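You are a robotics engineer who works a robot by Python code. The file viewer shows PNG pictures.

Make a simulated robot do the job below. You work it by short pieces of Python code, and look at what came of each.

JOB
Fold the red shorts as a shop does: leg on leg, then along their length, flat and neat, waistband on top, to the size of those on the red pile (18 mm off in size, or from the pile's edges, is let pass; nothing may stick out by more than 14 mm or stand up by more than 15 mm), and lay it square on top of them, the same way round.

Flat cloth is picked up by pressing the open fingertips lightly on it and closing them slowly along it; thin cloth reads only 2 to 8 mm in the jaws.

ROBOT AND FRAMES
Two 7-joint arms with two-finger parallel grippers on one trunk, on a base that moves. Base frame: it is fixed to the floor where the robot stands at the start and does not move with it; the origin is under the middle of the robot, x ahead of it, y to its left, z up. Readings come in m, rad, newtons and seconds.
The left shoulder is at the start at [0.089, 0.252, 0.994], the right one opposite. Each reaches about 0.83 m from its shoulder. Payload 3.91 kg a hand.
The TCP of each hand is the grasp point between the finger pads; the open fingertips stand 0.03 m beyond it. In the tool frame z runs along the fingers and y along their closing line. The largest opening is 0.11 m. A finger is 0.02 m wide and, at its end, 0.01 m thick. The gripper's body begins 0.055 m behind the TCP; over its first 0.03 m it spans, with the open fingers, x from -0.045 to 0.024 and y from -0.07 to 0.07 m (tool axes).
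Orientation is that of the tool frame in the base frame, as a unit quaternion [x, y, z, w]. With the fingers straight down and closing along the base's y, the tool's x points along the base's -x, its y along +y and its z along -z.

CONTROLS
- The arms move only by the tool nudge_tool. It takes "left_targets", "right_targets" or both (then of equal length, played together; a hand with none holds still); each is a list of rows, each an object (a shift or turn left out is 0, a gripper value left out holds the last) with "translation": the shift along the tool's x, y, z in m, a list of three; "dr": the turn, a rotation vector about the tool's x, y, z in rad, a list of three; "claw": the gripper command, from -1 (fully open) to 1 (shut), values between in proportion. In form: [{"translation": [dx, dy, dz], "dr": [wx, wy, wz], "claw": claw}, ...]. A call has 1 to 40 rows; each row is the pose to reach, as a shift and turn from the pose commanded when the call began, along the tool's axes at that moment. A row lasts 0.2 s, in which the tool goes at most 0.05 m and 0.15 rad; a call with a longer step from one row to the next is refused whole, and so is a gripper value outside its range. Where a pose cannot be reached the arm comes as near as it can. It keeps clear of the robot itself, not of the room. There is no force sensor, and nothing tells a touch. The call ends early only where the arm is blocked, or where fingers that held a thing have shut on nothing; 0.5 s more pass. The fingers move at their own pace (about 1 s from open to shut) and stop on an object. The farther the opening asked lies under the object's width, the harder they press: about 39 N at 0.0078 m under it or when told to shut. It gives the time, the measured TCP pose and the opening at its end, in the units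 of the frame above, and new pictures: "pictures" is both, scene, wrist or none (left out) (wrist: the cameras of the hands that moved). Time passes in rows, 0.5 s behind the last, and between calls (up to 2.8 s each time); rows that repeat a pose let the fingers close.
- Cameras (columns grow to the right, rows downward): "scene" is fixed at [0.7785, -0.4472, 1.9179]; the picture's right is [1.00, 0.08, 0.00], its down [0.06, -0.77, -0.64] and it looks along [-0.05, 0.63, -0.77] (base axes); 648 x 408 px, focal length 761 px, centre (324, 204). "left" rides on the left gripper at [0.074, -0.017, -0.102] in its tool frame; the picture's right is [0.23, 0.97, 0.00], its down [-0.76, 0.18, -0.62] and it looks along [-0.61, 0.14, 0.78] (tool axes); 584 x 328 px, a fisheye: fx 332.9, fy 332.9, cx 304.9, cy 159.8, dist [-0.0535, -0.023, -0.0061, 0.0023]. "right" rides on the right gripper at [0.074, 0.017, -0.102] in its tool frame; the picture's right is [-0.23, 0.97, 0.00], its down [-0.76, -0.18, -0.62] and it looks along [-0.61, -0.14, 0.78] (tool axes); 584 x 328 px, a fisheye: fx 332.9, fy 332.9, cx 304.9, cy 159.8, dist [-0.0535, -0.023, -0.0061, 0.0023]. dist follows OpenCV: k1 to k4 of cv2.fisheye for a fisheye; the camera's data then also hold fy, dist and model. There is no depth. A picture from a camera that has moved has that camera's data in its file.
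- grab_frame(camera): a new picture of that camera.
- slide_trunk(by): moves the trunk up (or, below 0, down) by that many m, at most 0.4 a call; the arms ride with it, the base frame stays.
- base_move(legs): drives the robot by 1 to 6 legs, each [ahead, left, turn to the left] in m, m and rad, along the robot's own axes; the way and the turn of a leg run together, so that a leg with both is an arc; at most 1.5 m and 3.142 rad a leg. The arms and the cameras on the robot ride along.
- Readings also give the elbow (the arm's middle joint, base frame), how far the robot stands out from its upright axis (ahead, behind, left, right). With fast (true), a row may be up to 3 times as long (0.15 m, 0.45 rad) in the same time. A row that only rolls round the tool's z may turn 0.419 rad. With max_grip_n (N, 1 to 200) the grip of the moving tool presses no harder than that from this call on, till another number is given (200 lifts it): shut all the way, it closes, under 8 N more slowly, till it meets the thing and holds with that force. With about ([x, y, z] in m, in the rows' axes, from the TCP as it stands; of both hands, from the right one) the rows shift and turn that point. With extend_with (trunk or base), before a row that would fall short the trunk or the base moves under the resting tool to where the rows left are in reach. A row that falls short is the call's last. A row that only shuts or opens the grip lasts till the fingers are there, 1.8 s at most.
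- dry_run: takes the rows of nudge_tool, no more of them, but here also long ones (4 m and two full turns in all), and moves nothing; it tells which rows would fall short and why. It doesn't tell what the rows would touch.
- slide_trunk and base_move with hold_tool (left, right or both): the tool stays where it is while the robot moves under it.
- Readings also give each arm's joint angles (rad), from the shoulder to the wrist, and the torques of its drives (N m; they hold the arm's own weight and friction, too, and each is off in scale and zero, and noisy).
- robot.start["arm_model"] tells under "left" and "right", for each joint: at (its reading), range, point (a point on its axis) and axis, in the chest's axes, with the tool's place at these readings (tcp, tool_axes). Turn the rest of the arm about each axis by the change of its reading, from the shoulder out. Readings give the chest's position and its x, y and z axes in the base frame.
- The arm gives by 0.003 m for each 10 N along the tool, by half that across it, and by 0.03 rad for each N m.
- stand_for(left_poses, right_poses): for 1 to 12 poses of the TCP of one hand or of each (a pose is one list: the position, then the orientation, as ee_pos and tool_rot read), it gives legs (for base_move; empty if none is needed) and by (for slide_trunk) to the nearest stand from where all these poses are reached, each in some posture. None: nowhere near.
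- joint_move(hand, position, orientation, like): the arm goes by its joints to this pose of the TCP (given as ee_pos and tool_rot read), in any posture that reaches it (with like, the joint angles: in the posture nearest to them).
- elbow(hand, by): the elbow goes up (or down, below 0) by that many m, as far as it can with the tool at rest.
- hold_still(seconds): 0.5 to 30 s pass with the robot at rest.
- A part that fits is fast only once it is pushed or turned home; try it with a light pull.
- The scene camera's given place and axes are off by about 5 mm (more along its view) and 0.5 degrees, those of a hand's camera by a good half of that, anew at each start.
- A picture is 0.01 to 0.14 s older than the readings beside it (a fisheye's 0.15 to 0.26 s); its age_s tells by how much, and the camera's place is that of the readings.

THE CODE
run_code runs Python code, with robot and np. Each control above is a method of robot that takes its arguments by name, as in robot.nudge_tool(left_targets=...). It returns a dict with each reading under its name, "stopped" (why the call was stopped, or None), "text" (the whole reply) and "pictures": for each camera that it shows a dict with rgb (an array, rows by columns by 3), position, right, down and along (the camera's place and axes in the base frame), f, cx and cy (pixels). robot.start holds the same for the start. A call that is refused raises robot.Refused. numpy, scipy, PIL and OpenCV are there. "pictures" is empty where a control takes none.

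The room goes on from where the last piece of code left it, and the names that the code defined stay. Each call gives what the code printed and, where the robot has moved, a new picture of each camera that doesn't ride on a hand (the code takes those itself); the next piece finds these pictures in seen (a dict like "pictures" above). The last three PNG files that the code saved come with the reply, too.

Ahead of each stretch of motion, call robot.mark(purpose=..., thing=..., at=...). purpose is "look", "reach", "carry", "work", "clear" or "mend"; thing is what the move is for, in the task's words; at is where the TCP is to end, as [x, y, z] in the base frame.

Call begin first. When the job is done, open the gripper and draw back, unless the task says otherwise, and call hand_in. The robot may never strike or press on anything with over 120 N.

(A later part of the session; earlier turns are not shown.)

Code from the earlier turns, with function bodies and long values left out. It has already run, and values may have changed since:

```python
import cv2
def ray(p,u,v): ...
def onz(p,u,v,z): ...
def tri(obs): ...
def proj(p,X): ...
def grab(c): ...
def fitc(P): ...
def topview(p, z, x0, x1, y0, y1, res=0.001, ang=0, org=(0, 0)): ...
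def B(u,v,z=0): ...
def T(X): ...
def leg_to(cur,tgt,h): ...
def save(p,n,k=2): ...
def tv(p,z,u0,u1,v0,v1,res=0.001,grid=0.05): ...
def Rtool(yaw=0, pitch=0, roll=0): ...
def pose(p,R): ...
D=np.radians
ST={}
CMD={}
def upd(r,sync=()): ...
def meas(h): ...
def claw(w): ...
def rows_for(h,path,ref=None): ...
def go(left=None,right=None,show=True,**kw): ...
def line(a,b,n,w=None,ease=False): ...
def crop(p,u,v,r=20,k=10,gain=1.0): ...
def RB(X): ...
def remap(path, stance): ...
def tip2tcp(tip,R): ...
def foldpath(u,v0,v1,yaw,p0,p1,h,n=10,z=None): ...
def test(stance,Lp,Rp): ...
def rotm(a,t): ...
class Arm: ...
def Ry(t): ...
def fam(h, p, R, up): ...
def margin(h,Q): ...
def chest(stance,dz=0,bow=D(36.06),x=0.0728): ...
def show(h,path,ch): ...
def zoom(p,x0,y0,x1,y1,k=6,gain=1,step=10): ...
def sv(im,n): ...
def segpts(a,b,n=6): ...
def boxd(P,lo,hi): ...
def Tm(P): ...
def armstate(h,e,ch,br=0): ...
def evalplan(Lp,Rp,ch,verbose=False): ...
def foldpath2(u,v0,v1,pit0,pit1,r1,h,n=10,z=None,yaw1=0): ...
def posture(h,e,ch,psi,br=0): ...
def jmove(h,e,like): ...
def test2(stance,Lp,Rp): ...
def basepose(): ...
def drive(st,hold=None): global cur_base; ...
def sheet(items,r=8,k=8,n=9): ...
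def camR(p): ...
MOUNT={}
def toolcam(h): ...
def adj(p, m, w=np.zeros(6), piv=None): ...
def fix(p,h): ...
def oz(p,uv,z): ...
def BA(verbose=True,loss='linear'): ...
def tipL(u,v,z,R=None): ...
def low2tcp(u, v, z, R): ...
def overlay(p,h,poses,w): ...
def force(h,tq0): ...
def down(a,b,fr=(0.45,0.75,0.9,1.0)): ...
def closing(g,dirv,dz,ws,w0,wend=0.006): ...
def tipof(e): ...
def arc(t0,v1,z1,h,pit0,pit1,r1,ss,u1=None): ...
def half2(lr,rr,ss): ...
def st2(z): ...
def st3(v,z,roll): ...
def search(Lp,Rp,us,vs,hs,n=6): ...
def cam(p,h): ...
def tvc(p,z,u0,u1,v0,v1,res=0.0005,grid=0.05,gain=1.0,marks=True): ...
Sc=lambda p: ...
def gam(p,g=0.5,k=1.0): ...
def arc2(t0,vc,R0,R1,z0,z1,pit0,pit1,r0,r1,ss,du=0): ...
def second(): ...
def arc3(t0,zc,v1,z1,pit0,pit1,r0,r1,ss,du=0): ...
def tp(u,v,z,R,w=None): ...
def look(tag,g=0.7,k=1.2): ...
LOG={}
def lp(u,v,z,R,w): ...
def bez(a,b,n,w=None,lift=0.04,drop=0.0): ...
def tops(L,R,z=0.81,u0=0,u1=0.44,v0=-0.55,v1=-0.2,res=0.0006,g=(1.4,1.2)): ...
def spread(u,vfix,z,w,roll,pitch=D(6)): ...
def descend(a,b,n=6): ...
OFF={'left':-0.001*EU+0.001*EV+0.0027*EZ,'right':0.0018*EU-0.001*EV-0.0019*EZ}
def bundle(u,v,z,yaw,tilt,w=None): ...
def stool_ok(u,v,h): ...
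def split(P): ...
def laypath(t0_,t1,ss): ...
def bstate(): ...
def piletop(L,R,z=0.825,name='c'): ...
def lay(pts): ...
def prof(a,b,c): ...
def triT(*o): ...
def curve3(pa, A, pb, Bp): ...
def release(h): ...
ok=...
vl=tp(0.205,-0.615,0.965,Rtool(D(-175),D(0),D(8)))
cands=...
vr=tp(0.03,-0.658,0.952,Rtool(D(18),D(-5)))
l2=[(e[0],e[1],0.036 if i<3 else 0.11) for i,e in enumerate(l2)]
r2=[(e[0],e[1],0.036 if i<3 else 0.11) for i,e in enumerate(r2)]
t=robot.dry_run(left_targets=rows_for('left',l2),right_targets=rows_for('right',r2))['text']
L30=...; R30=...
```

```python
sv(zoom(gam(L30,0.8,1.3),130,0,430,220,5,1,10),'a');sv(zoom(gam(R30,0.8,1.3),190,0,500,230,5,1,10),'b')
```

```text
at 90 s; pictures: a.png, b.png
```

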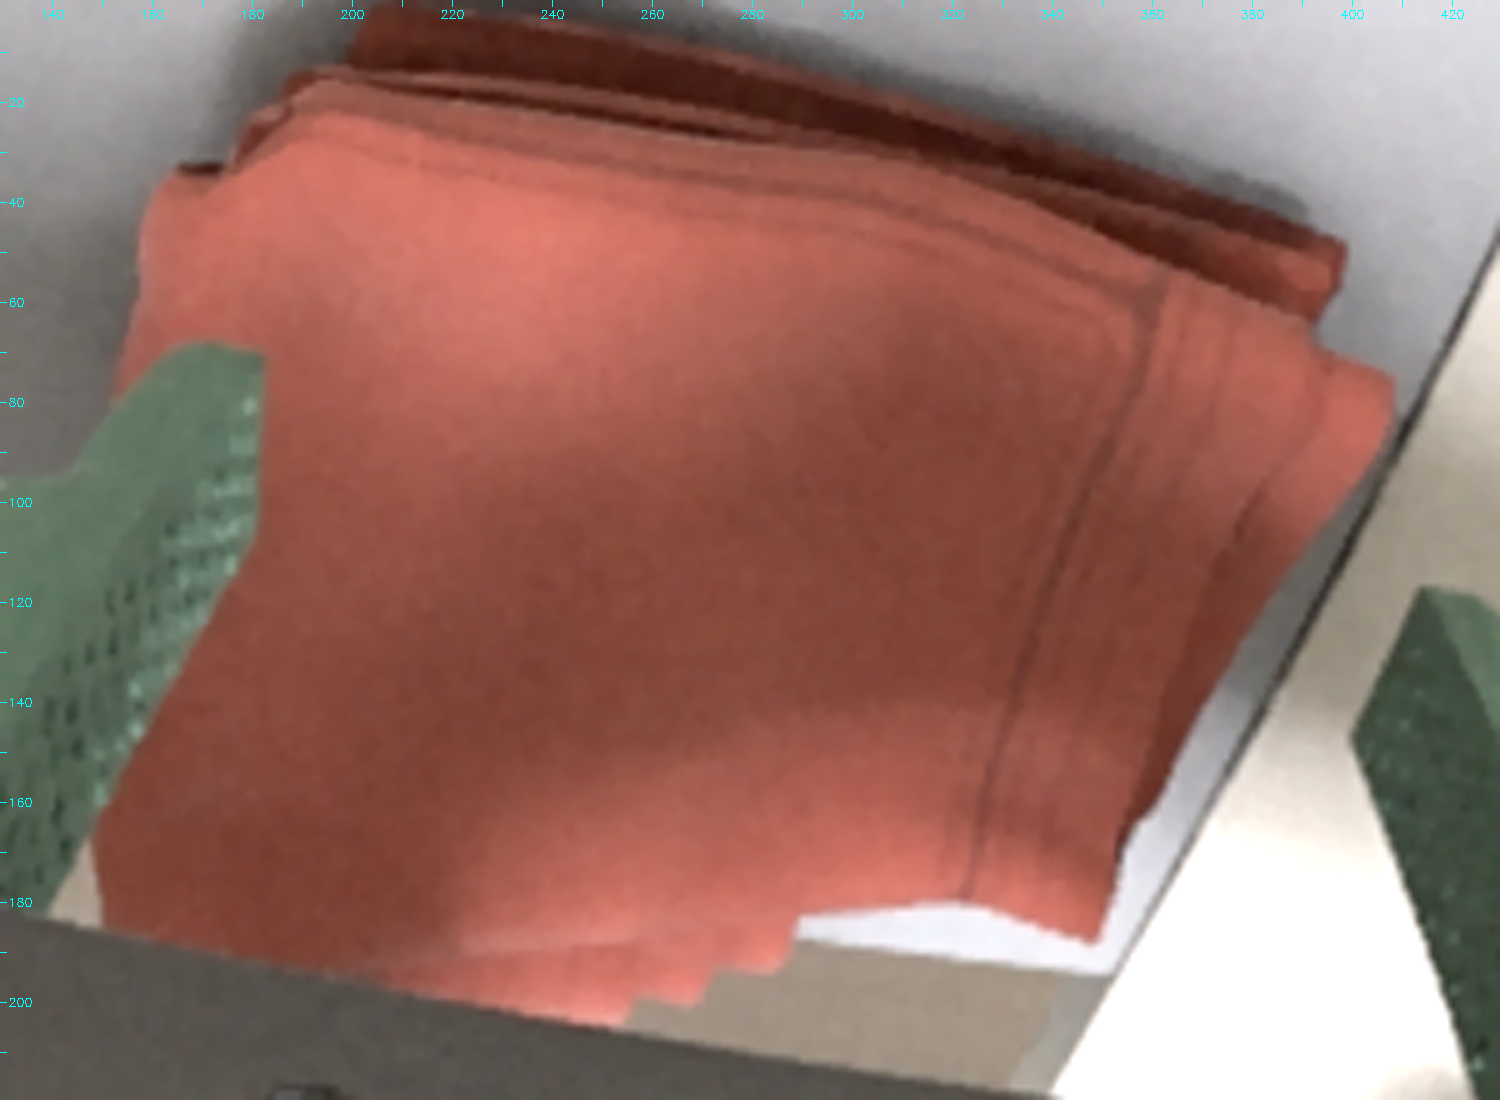

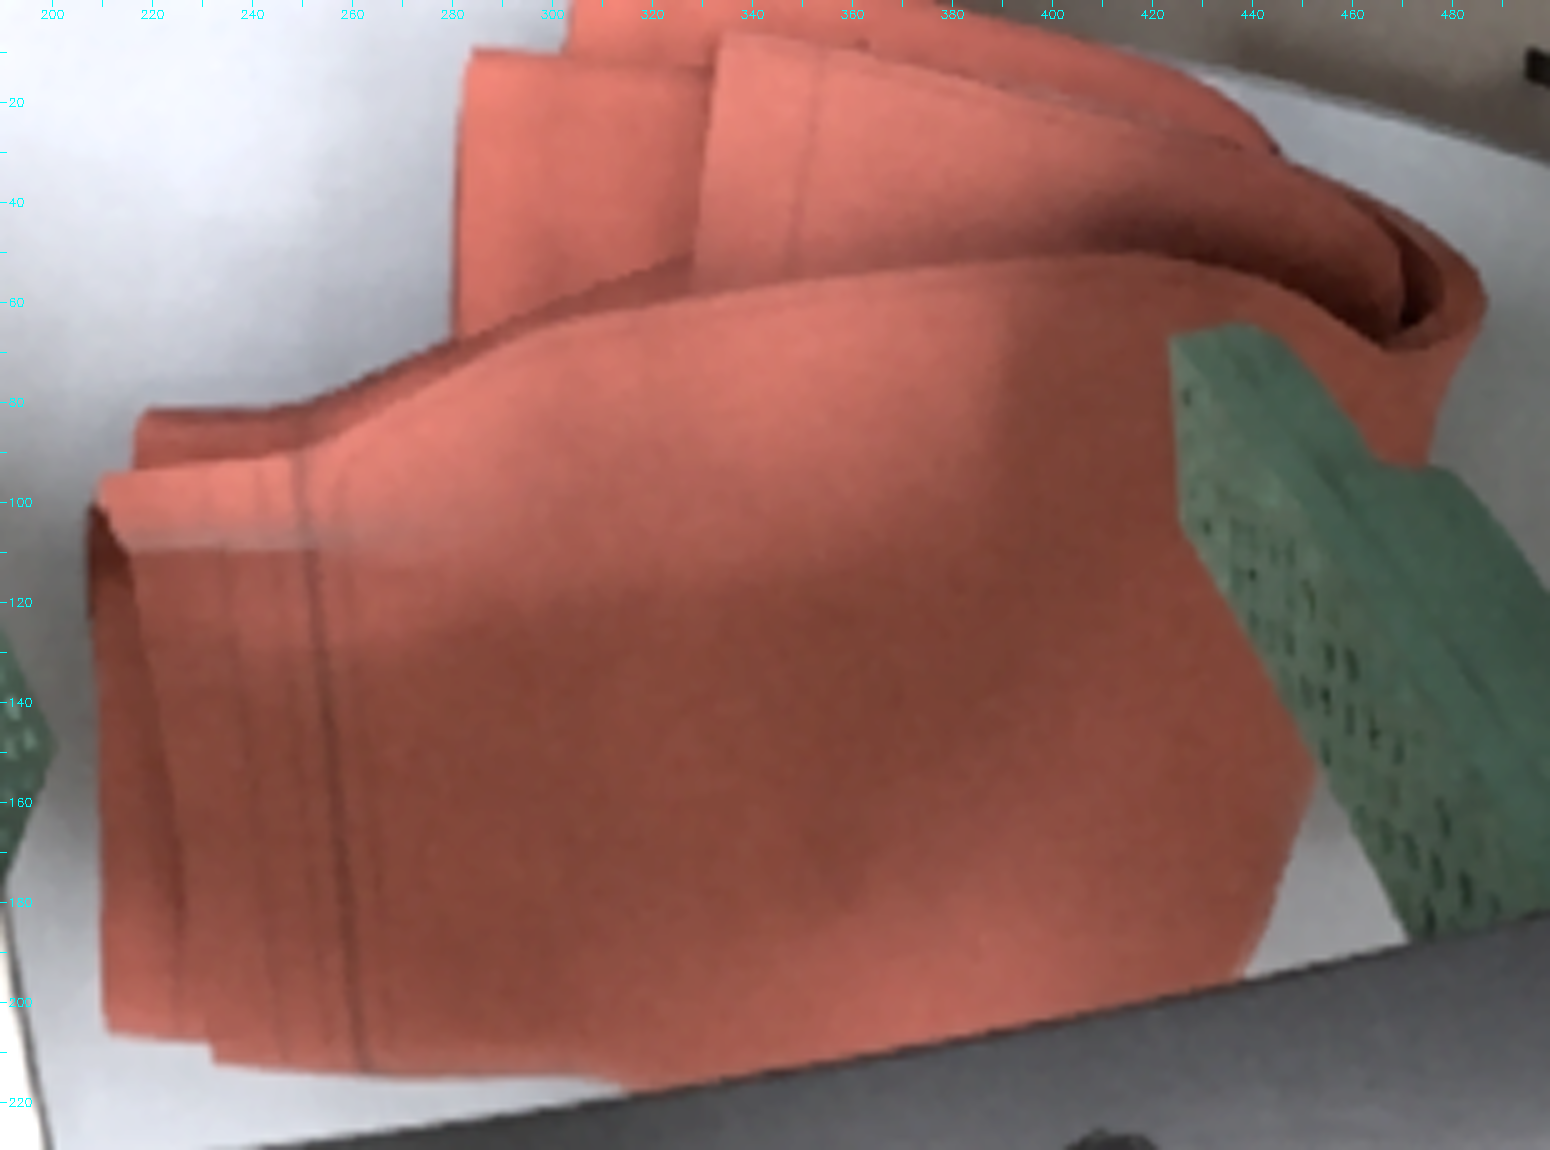

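```python
import inspect
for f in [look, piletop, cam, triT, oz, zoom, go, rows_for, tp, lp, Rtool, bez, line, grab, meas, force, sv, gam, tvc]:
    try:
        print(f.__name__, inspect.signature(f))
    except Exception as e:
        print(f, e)
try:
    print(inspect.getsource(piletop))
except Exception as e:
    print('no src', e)
L31,R31,S31=look('31')
print(type(L31), L31.keys() if hasattr(L31,'keys') else '')
```

```text
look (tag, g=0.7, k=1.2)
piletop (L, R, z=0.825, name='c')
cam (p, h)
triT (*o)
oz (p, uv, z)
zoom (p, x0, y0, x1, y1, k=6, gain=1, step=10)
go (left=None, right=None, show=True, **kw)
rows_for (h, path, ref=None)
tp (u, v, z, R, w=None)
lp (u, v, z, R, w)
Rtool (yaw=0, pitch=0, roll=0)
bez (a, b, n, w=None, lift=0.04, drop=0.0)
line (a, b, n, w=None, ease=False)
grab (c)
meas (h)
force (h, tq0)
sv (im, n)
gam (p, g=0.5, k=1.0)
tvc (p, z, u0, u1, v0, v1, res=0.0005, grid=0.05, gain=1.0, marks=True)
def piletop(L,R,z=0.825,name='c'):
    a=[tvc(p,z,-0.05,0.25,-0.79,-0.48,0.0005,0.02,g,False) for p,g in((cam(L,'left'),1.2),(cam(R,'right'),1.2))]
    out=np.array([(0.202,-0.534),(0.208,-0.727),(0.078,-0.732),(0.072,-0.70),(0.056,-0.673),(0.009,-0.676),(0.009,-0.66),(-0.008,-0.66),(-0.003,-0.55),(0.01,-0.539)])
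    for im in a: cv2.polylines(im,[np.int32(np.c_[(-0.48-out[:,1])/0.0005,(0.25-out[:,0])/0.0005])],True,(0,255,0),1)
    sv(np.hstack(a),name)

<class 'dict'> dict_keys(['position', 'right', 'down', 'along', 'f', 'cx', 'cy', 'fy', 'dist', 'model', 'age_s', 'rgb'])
at 90 s; pictures: a.png, b.png
```

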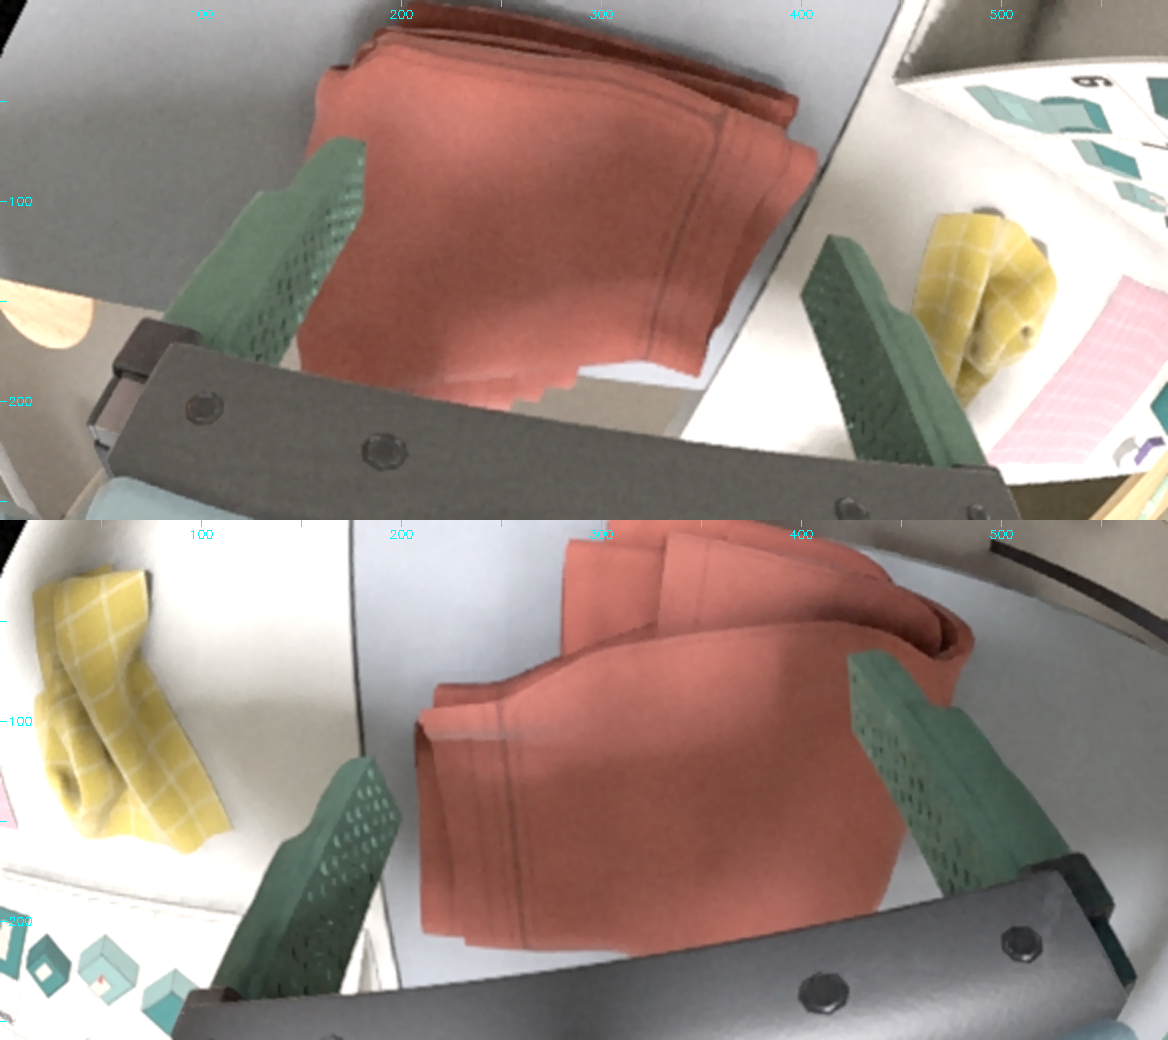

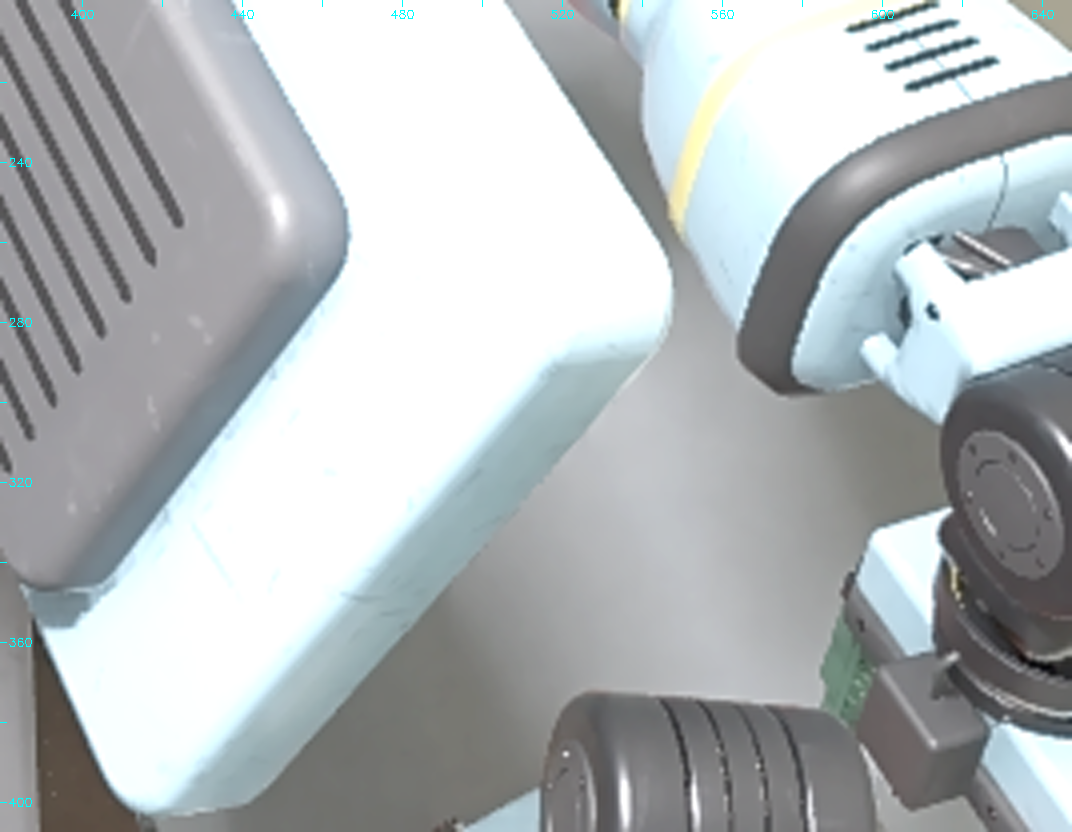

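```python
cl,cr=cam(L31,'left'),cam(R31,'right')
print('camL',T(np.array(cl['position'])),'camR',T(np.array(cr['position'])))
pairs={'top waist corner':((349,188),(209,95)),'wb seam outer':((322,180),(249,90)),'inner hem corner':((254,204),(334,6)),'pile upper hem corner':((285,193),(284,9)),'poke':((408,80),(211,206))}
for k,(a,b) in pairs.items():
    print(k,triT((cl,*a),(cr,*b)))
piletop(L31,R31,0.84,'c')
sv(np.array(S31['rgb']),'b')
```

```text
camL [ 0.2737 -0.5763  1.0979] camR [-0.0277 -0.6613  1.0818]
top waist corner (array([ 0.0662, -0.7282,  0.8644]), array([0.0002, 0.0002]))
wb seam outer (array([ 0.0643, -0.6999,  0.8556]), array([0.0004, 0.0004]))
inner hem corner (array([-0.0013, -0.6433,  0.8388]), array([0.0003, 0.0003]))
pile upper hem corner (array([ 0.0065, -0.6801,  0.8219]), array([0.0002, 0.0002]))
poke (array([ 0.1908, -0.7411,  0.8471]), array([0.001, 0.001]))
at 90 s; pictures: c.png, b.png
```

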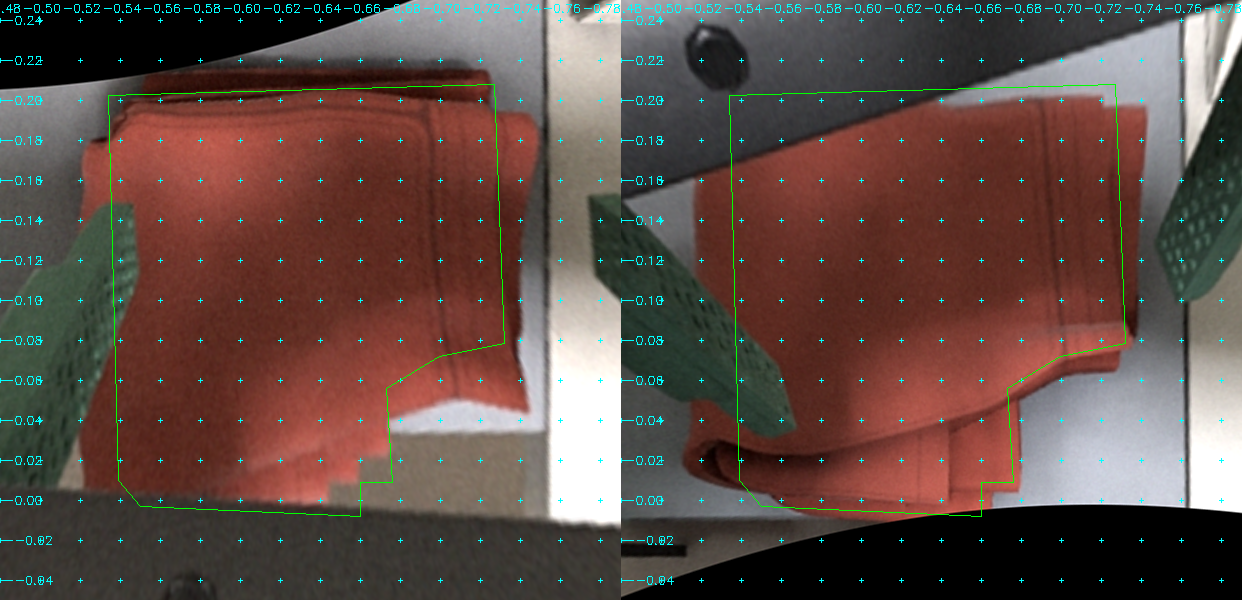

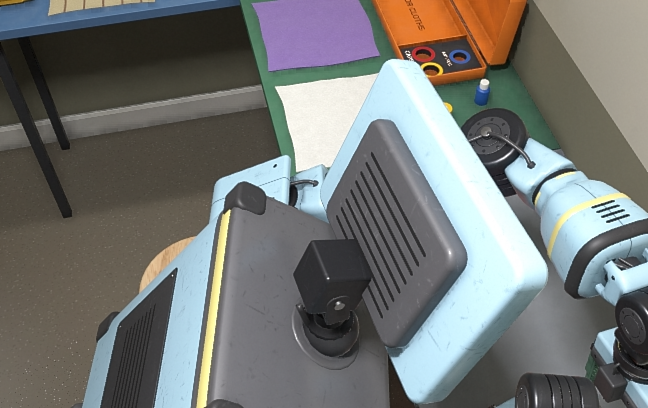

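```python
sv(zoom(gam(R31,0.7,1.2),400,0,520,130,8,1,10),'a')
sv(zoom(gam(L31,0.7,1.2),140,0,260,110,8,1,10),'b')
sv(zoom(gam(L31,0.7,1.2),290,10,430,210,5,1,10),'c')
```

```text
at 90 s; pictures: a.png, b.png, c.png
```

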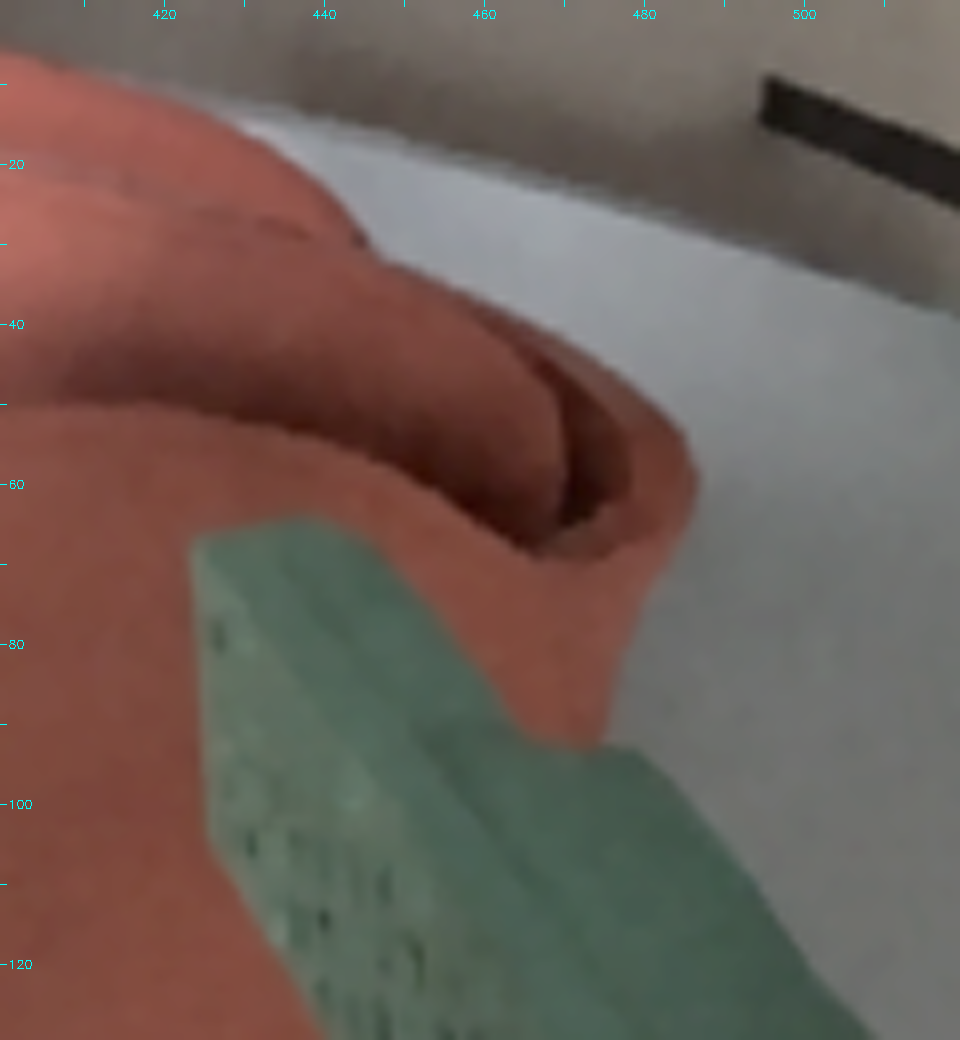

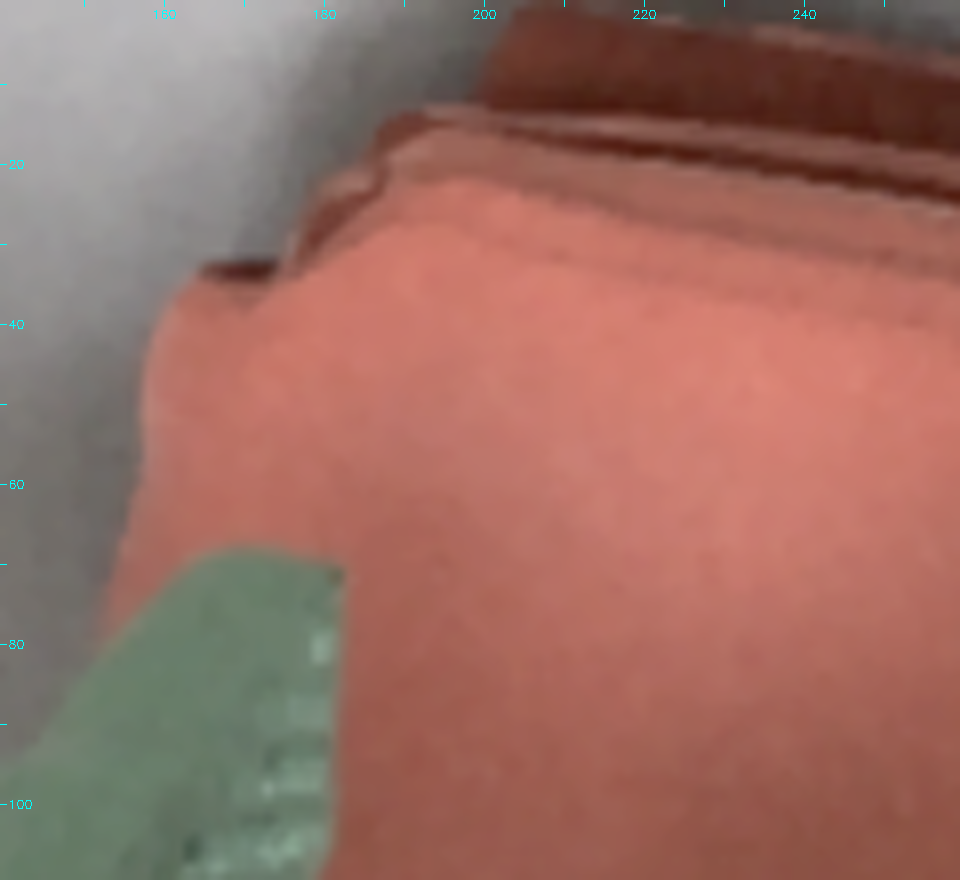

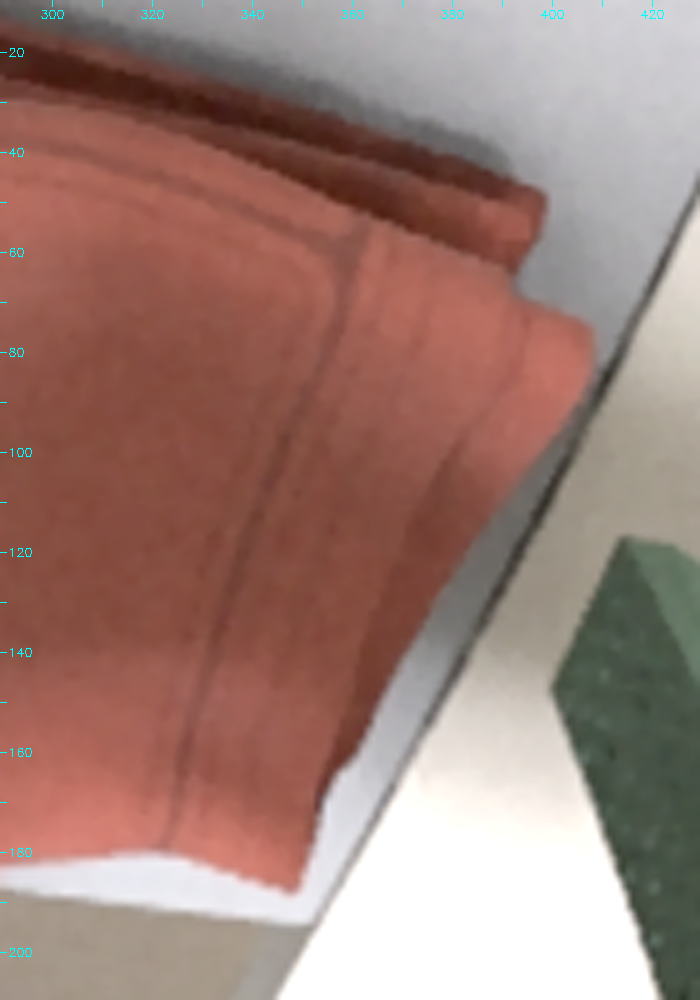

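```python
print(triT((cl,360,160),(cr,217,83)), triT((cl,360,160),(cr,208,122)))
print('board corner',oz(cl,(447,38),0.805), oz(cl,(583,135),0.805))
for z in (0.85,0.9,0.95,1.0): print(z, oz(cl,(583,28),z))
print('chest',T(np.array(ST['chest position'])),np.round(ST['chest axes'],2))
print({k:v for k,v in ST.items() if 'elbow' in k})
print(list(LOG.keys()))
sv(np.vstack([zoom(gam(L31,0.8,1.0),0,0,584,328,2,1,50),zoom(gam(R31,0.8,1.0),0,0,584,328,2,1,50)]),'a')
sv(zoom(gam(R31,0.7,1.2),190,60,300,230,6,1,10),'b')
print(OFF)
```

```text
(array([ 0.075 , -0.7404,  0.8248]), array([0.0079, 0.0079])) (array([ 0.0949, -0.733 ,  0.8519]), array([0.0009, 0.0009]))
board corner [ 0.2388 -0.792   0.805 ] [ 0.2207 -1.2294  0.805 ]
0.85 [ 0.3666 -0.9654  0.85  ]
0.9 [ 0.3478 -0.8869  0.9   ]
0.95 [ 0.3291 -0.8084  0.95  ]
1.0 [ 0.3103 -0.7299  1.    ]
chest [-0.2318 -0.4543  1.0086] [[ 0.81  0.05 -0.59]
 [-0.06  1.    0.  ]
 [ 0.59  0.03  0.81]]
{'left_elbow': [0.954, 0.2822, 1.1518], 'right_elbow': [0.961, -0.3939, 1.1069]}
[10, 11, 12, 13, 14, 15, 16, 17, 18, 19, 20, 21, 22, 23, 24, 25, 26, 27, 28, 29, 30, '31']
{'left': array([-0.0013,  0.0007,  0.0027]), 'right': array([ 0.002 , -0.0004, -0.0019])}
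at 90 s; pictures: a.png, b.png
```

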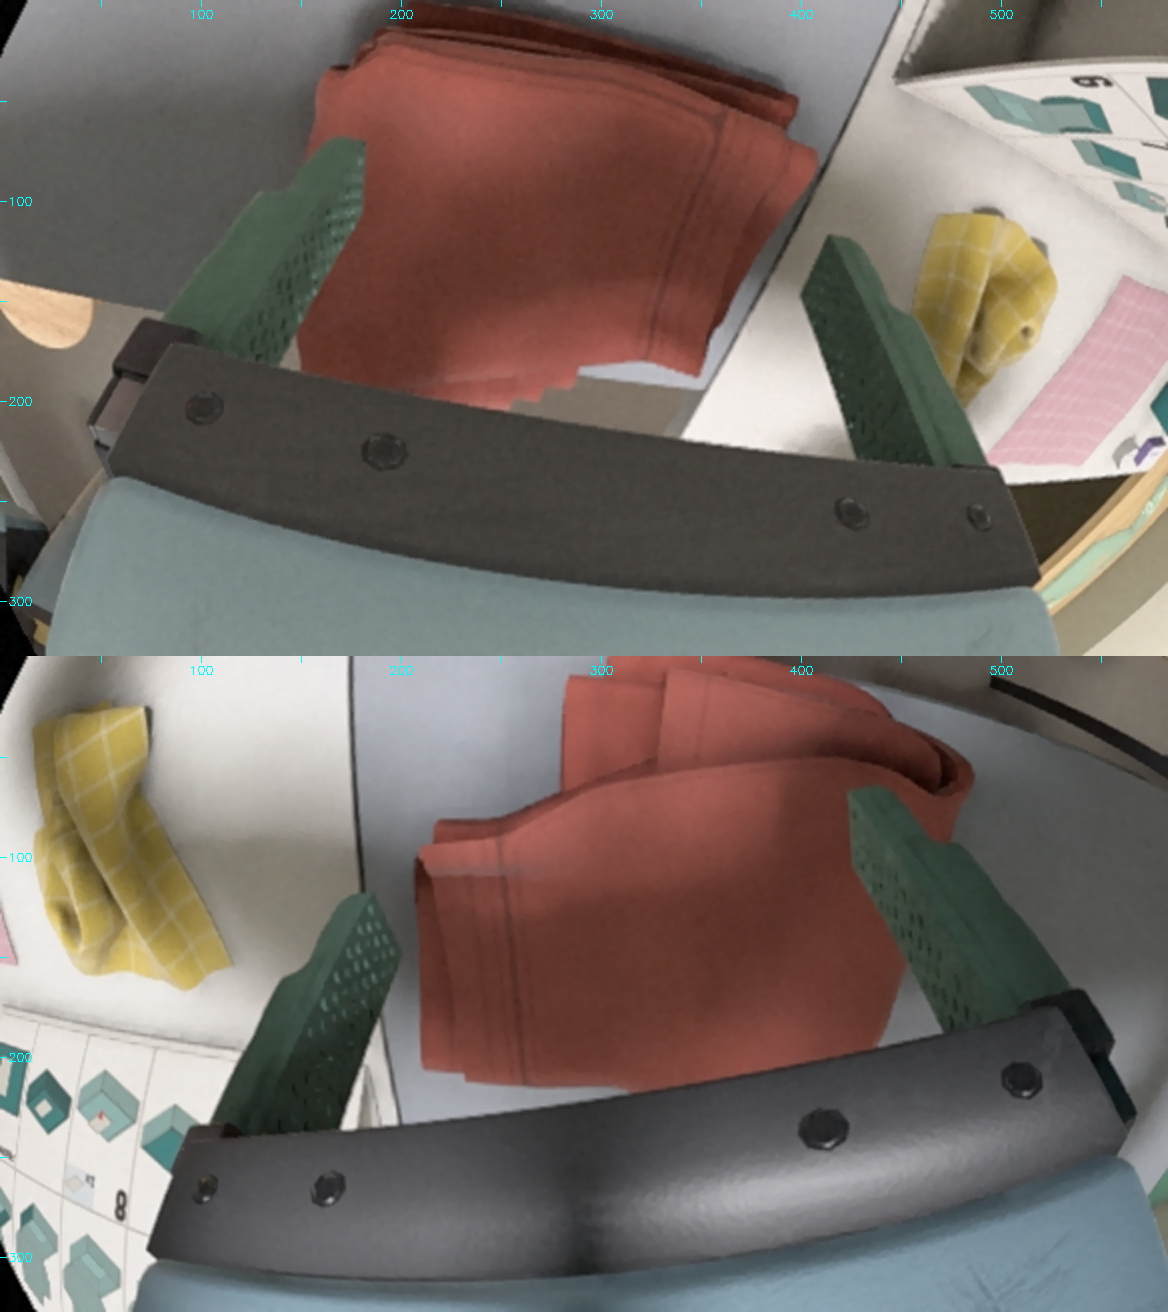

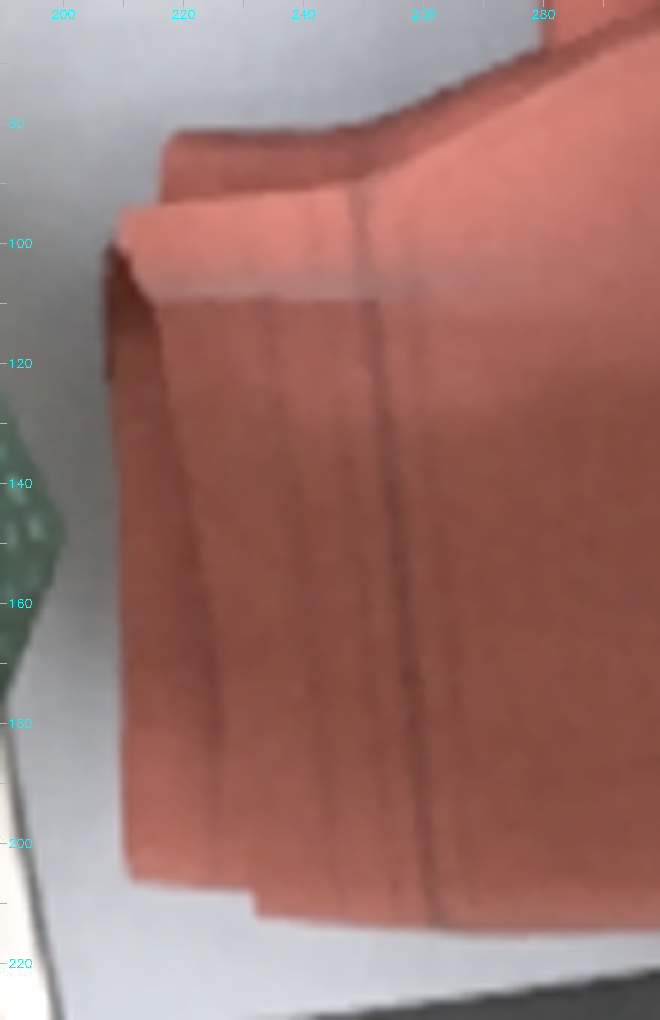

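```python
ims=[]
for k in [10,14,18,20,22,24,25,26,27,28]:
    e=LOG[k]
    row=[]
    for p in e[:2]:
        im=gam(p,0.8,1.1)['rgb'][:260].copy()
        cv2.putText(im,str(k),(5,20),0,0.7,(0,255,255),2)
        row.append(im)
    ims.append(np.hstack(row))
sv(np.vstack(ims[:5]),'a'); sv(np.vstack(ims[5:]),'b')
```

```text
at 90 s; pictures: a.png, b.png
```

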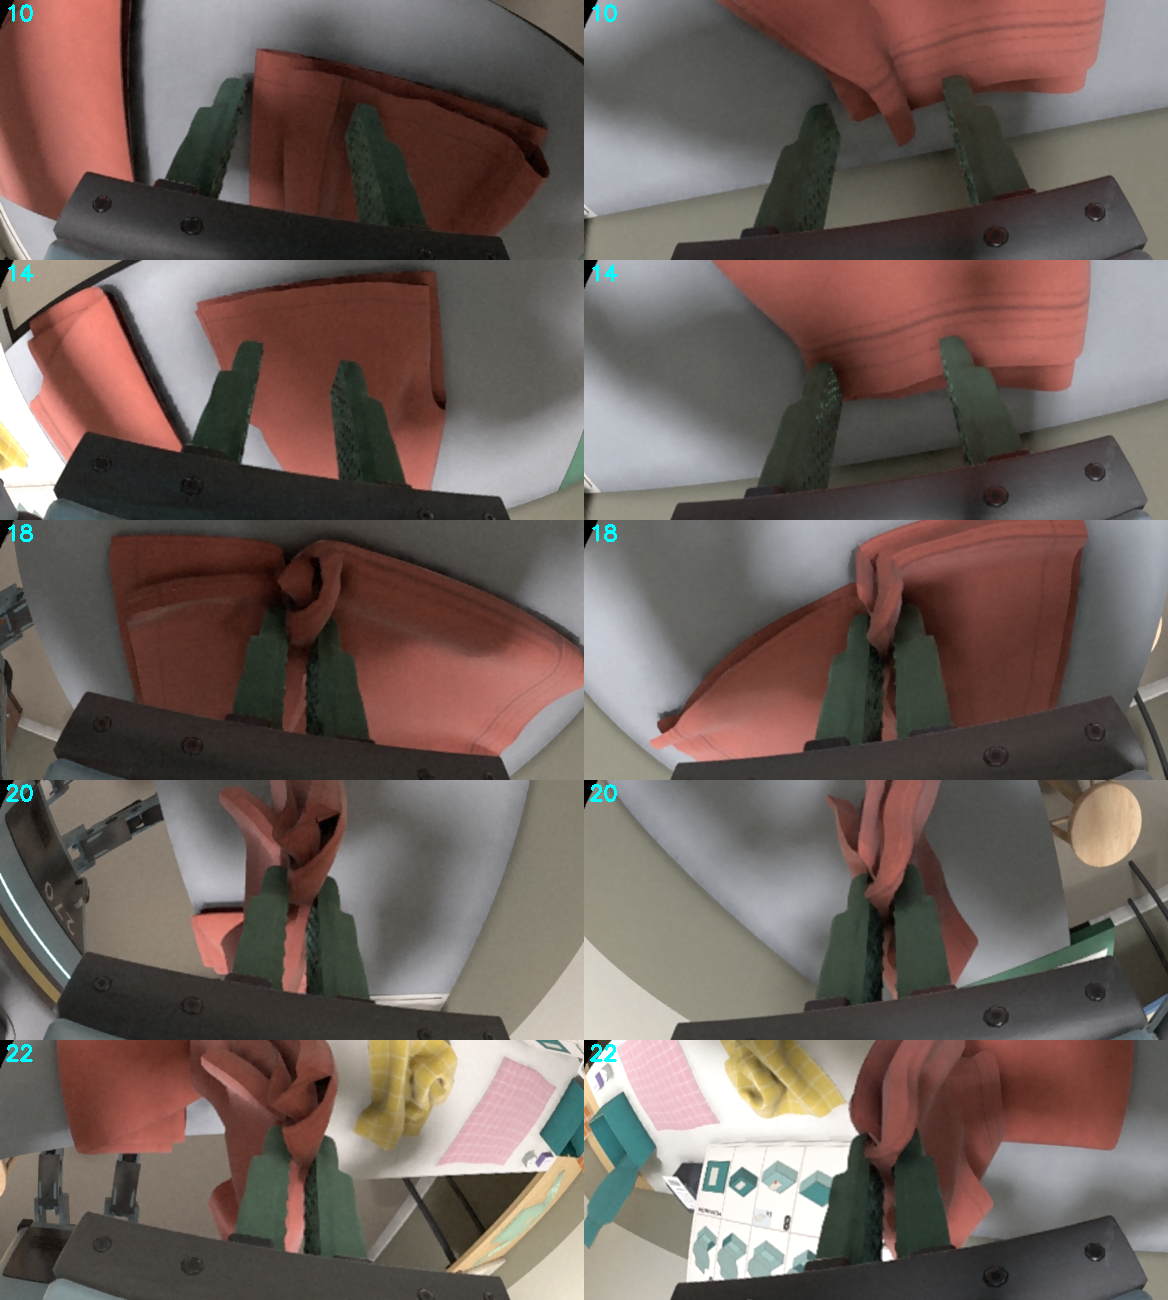

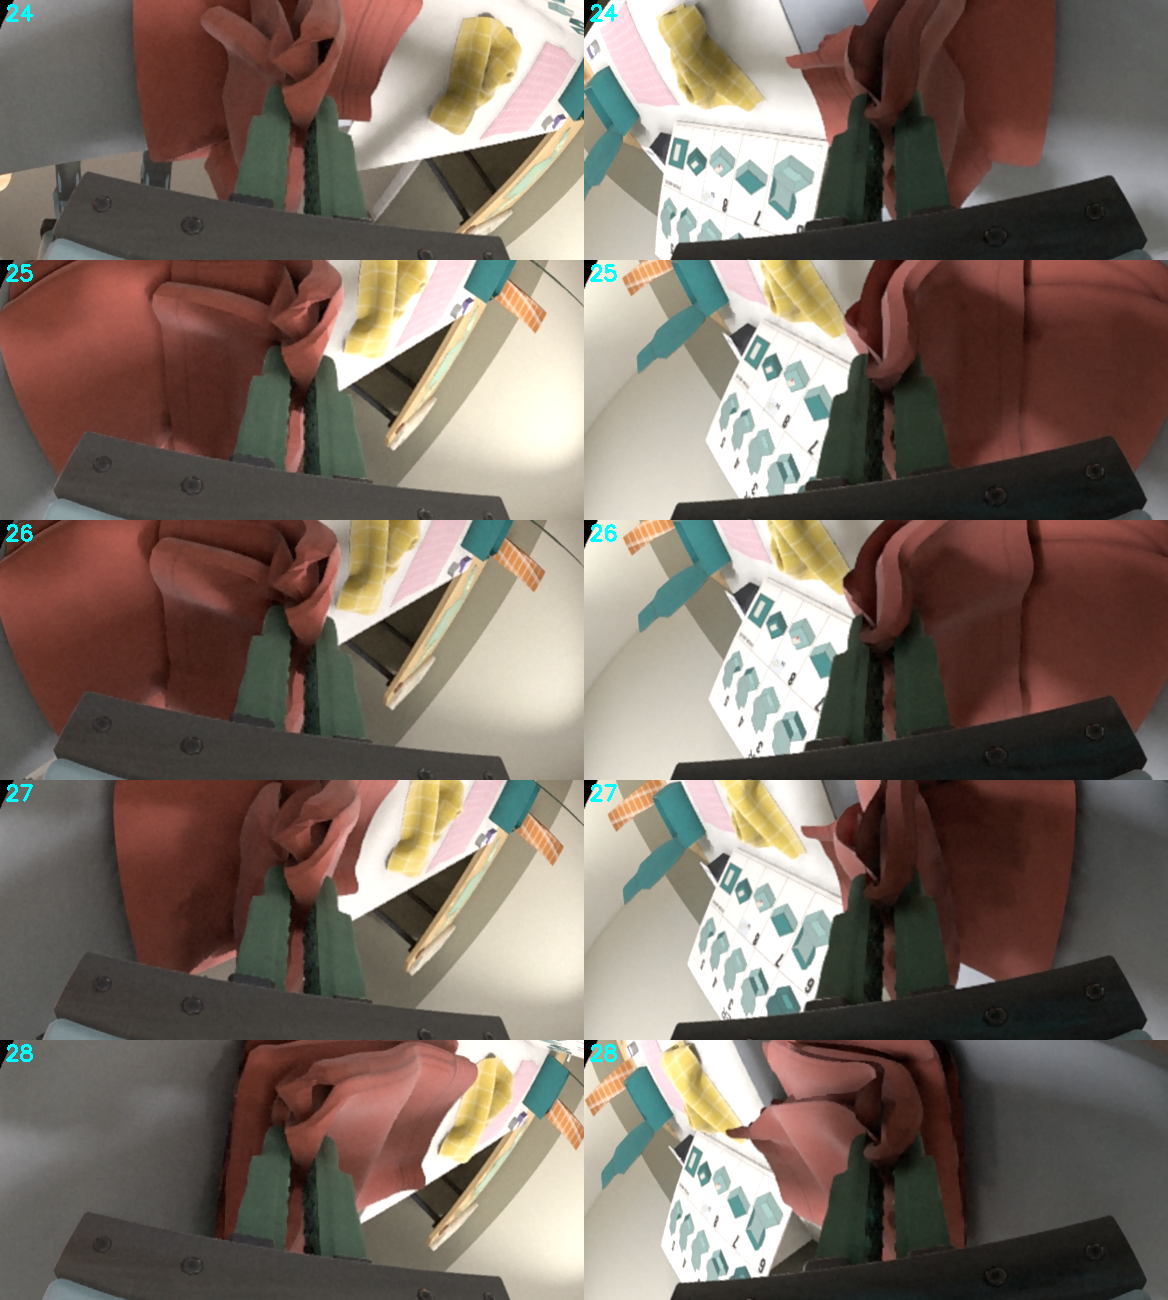

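```python
UG={'left':0.179,'right':0.092}
def HR(h,r,pit=None,yaw=0):
    if h=='left': return Rtool(D(-180+yaw),D(4 if pit is None else pit),D(-r))
    return Rtool(D(yaw),D(14 if pit is None else pit),D(r))
def HP(h,v,z,r,w=None,du=0,pit=None,yaw=0):
    R=HR(h,r,pit,yaw); p=B(UG[h]+du,v,z)-0.03*R[:,2]-OFF[h]
    return (p,R,w)
def dry(l,r):
    a={}
    if l: a['left_targets']=rows_for('left',l)
    if r: a['right_targets']=rows_for('right',r)
    o=robot.dry_run(**a); return o['text']
key=[(-0.72,0.89,15),(-0.72,0.832,15),(-0.715,0.835,8),(-0.70,1.0,5),(-0.75,1.165,0),(-0.76,1.145,0),(-0.62,1.09,0),(-0.535,1.01,0),(-0.62,0.98,8),(-0.69,0.91,15),(-0.712,0.84,15)]
for n in (2,5,len(key)):
    print(n,dry([HP('left',*k) for k in key[:n]],[HP('right',*k) for k in key[:n]]))
```

```text
2 left hand would fall short: row 1, 2 (row 1: the arm would meet the robot's body; short by 0.085 m and 0.244 rad; no clear posture reaches the last pose from here; it does with the base 0.071 m ahead and -0.071 to the left; it does with the tool turned by [-0.489, -0.157, 0.035] rad about the base axes; with extend_with the robot looks for a place from which the rows are in reach)
5 left hand would fall short: row 1, 2, 3, 4, 5 (row 1: the arm would meet the robot's body; short by 0.085 m and 0.244 rad; no clear posture reaches the last pose from here; it does with the base 0.141 m ahead and -0.141 to the left and the trunk moved by 0.15; with extend_with the robot looks for a place from which the rows are in reach)
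11 left hand would fall short: row 1, 2, 3, 4, 5, 6, 7, 10, 11 (row 1: the arm would meet the robot's body; short by 0.085 m and 0.244 rad; no clear posture reaches the last pose from here; it does with the base 0.0 m ahead and -0.1 to the left; it does with the tool turned by [-0.489, -0.157, 0.035] rad about the base axes; with extend_with the robot looks for a place from which the rows are in reach)
at 90 s; pictures: scene
```

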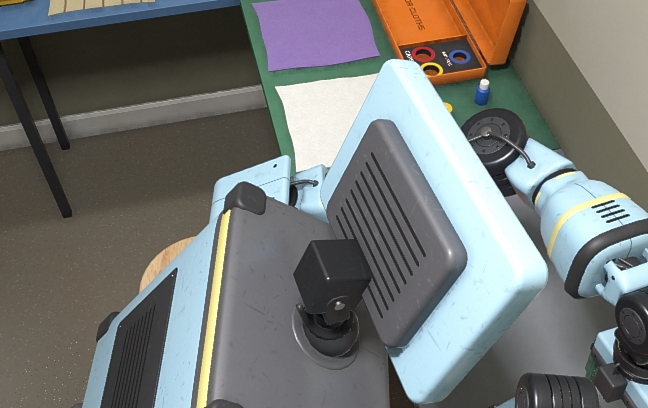

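```python
print({k:ST[k] for k in ST if 'joint' not in k and k not in('text','pictures')})
print('elbows',T(np.array(ST['left_elbow'])),T(np.array(ST['right_elbow'])))
ims=[]
for k in (20,22,23):
    e=LOG[k]
    ims.append(tvc(cam(e[0],'left'),0.0,-0.9,0.3,-1.6,-0.1,0.003,0.2,1.5,False))
sv(np.hstack(ims),'a')
sv(np.vstack([zoom(gam(LOG[k][0],0.7,1.1),0,0,584,260,2,1,50) for k in (21,22)]),'b')
```

```text
{'clock': 89.5, 'left_ee_pos': [1.1195, -0.0076, 0.9952], 'left_tool_rot': [0.979, 0.192, 0.015, 0.068], 'left_grip_width': 0.1099, 'left_elbow': [0.954, 0.2822, 1.1518], 'right_ee_pos': [0.9693, -0.1032, 0.9822], 'right_tool_rot': [-0.302, 0.952, -0.014, -0.043], 'right_grip_width': 0.1096, 'right_elbow': [0.961, -0.3939, 1.1069], 'trunk travel left (down, up)': [-0.256, 0.258], 'robot x, y, heading': [0.5848, 0.0069, 0.057], 'stands out': [0.62, 0.32, 0.32, 0.49], 'chest position': [0.6566, 0.0126, 1.0086], 'chest axes': [[0.8087, 0.0461, -0.5865], [-0.057, 0.9984, 0.0], [0.5855, 0.0334, 0.81]]}
elbows [ 0.132  -0.2847  1.1518] [-0.0613 -0.9327  1.1069]
at 90 s; pictures: a.png, b.png
```

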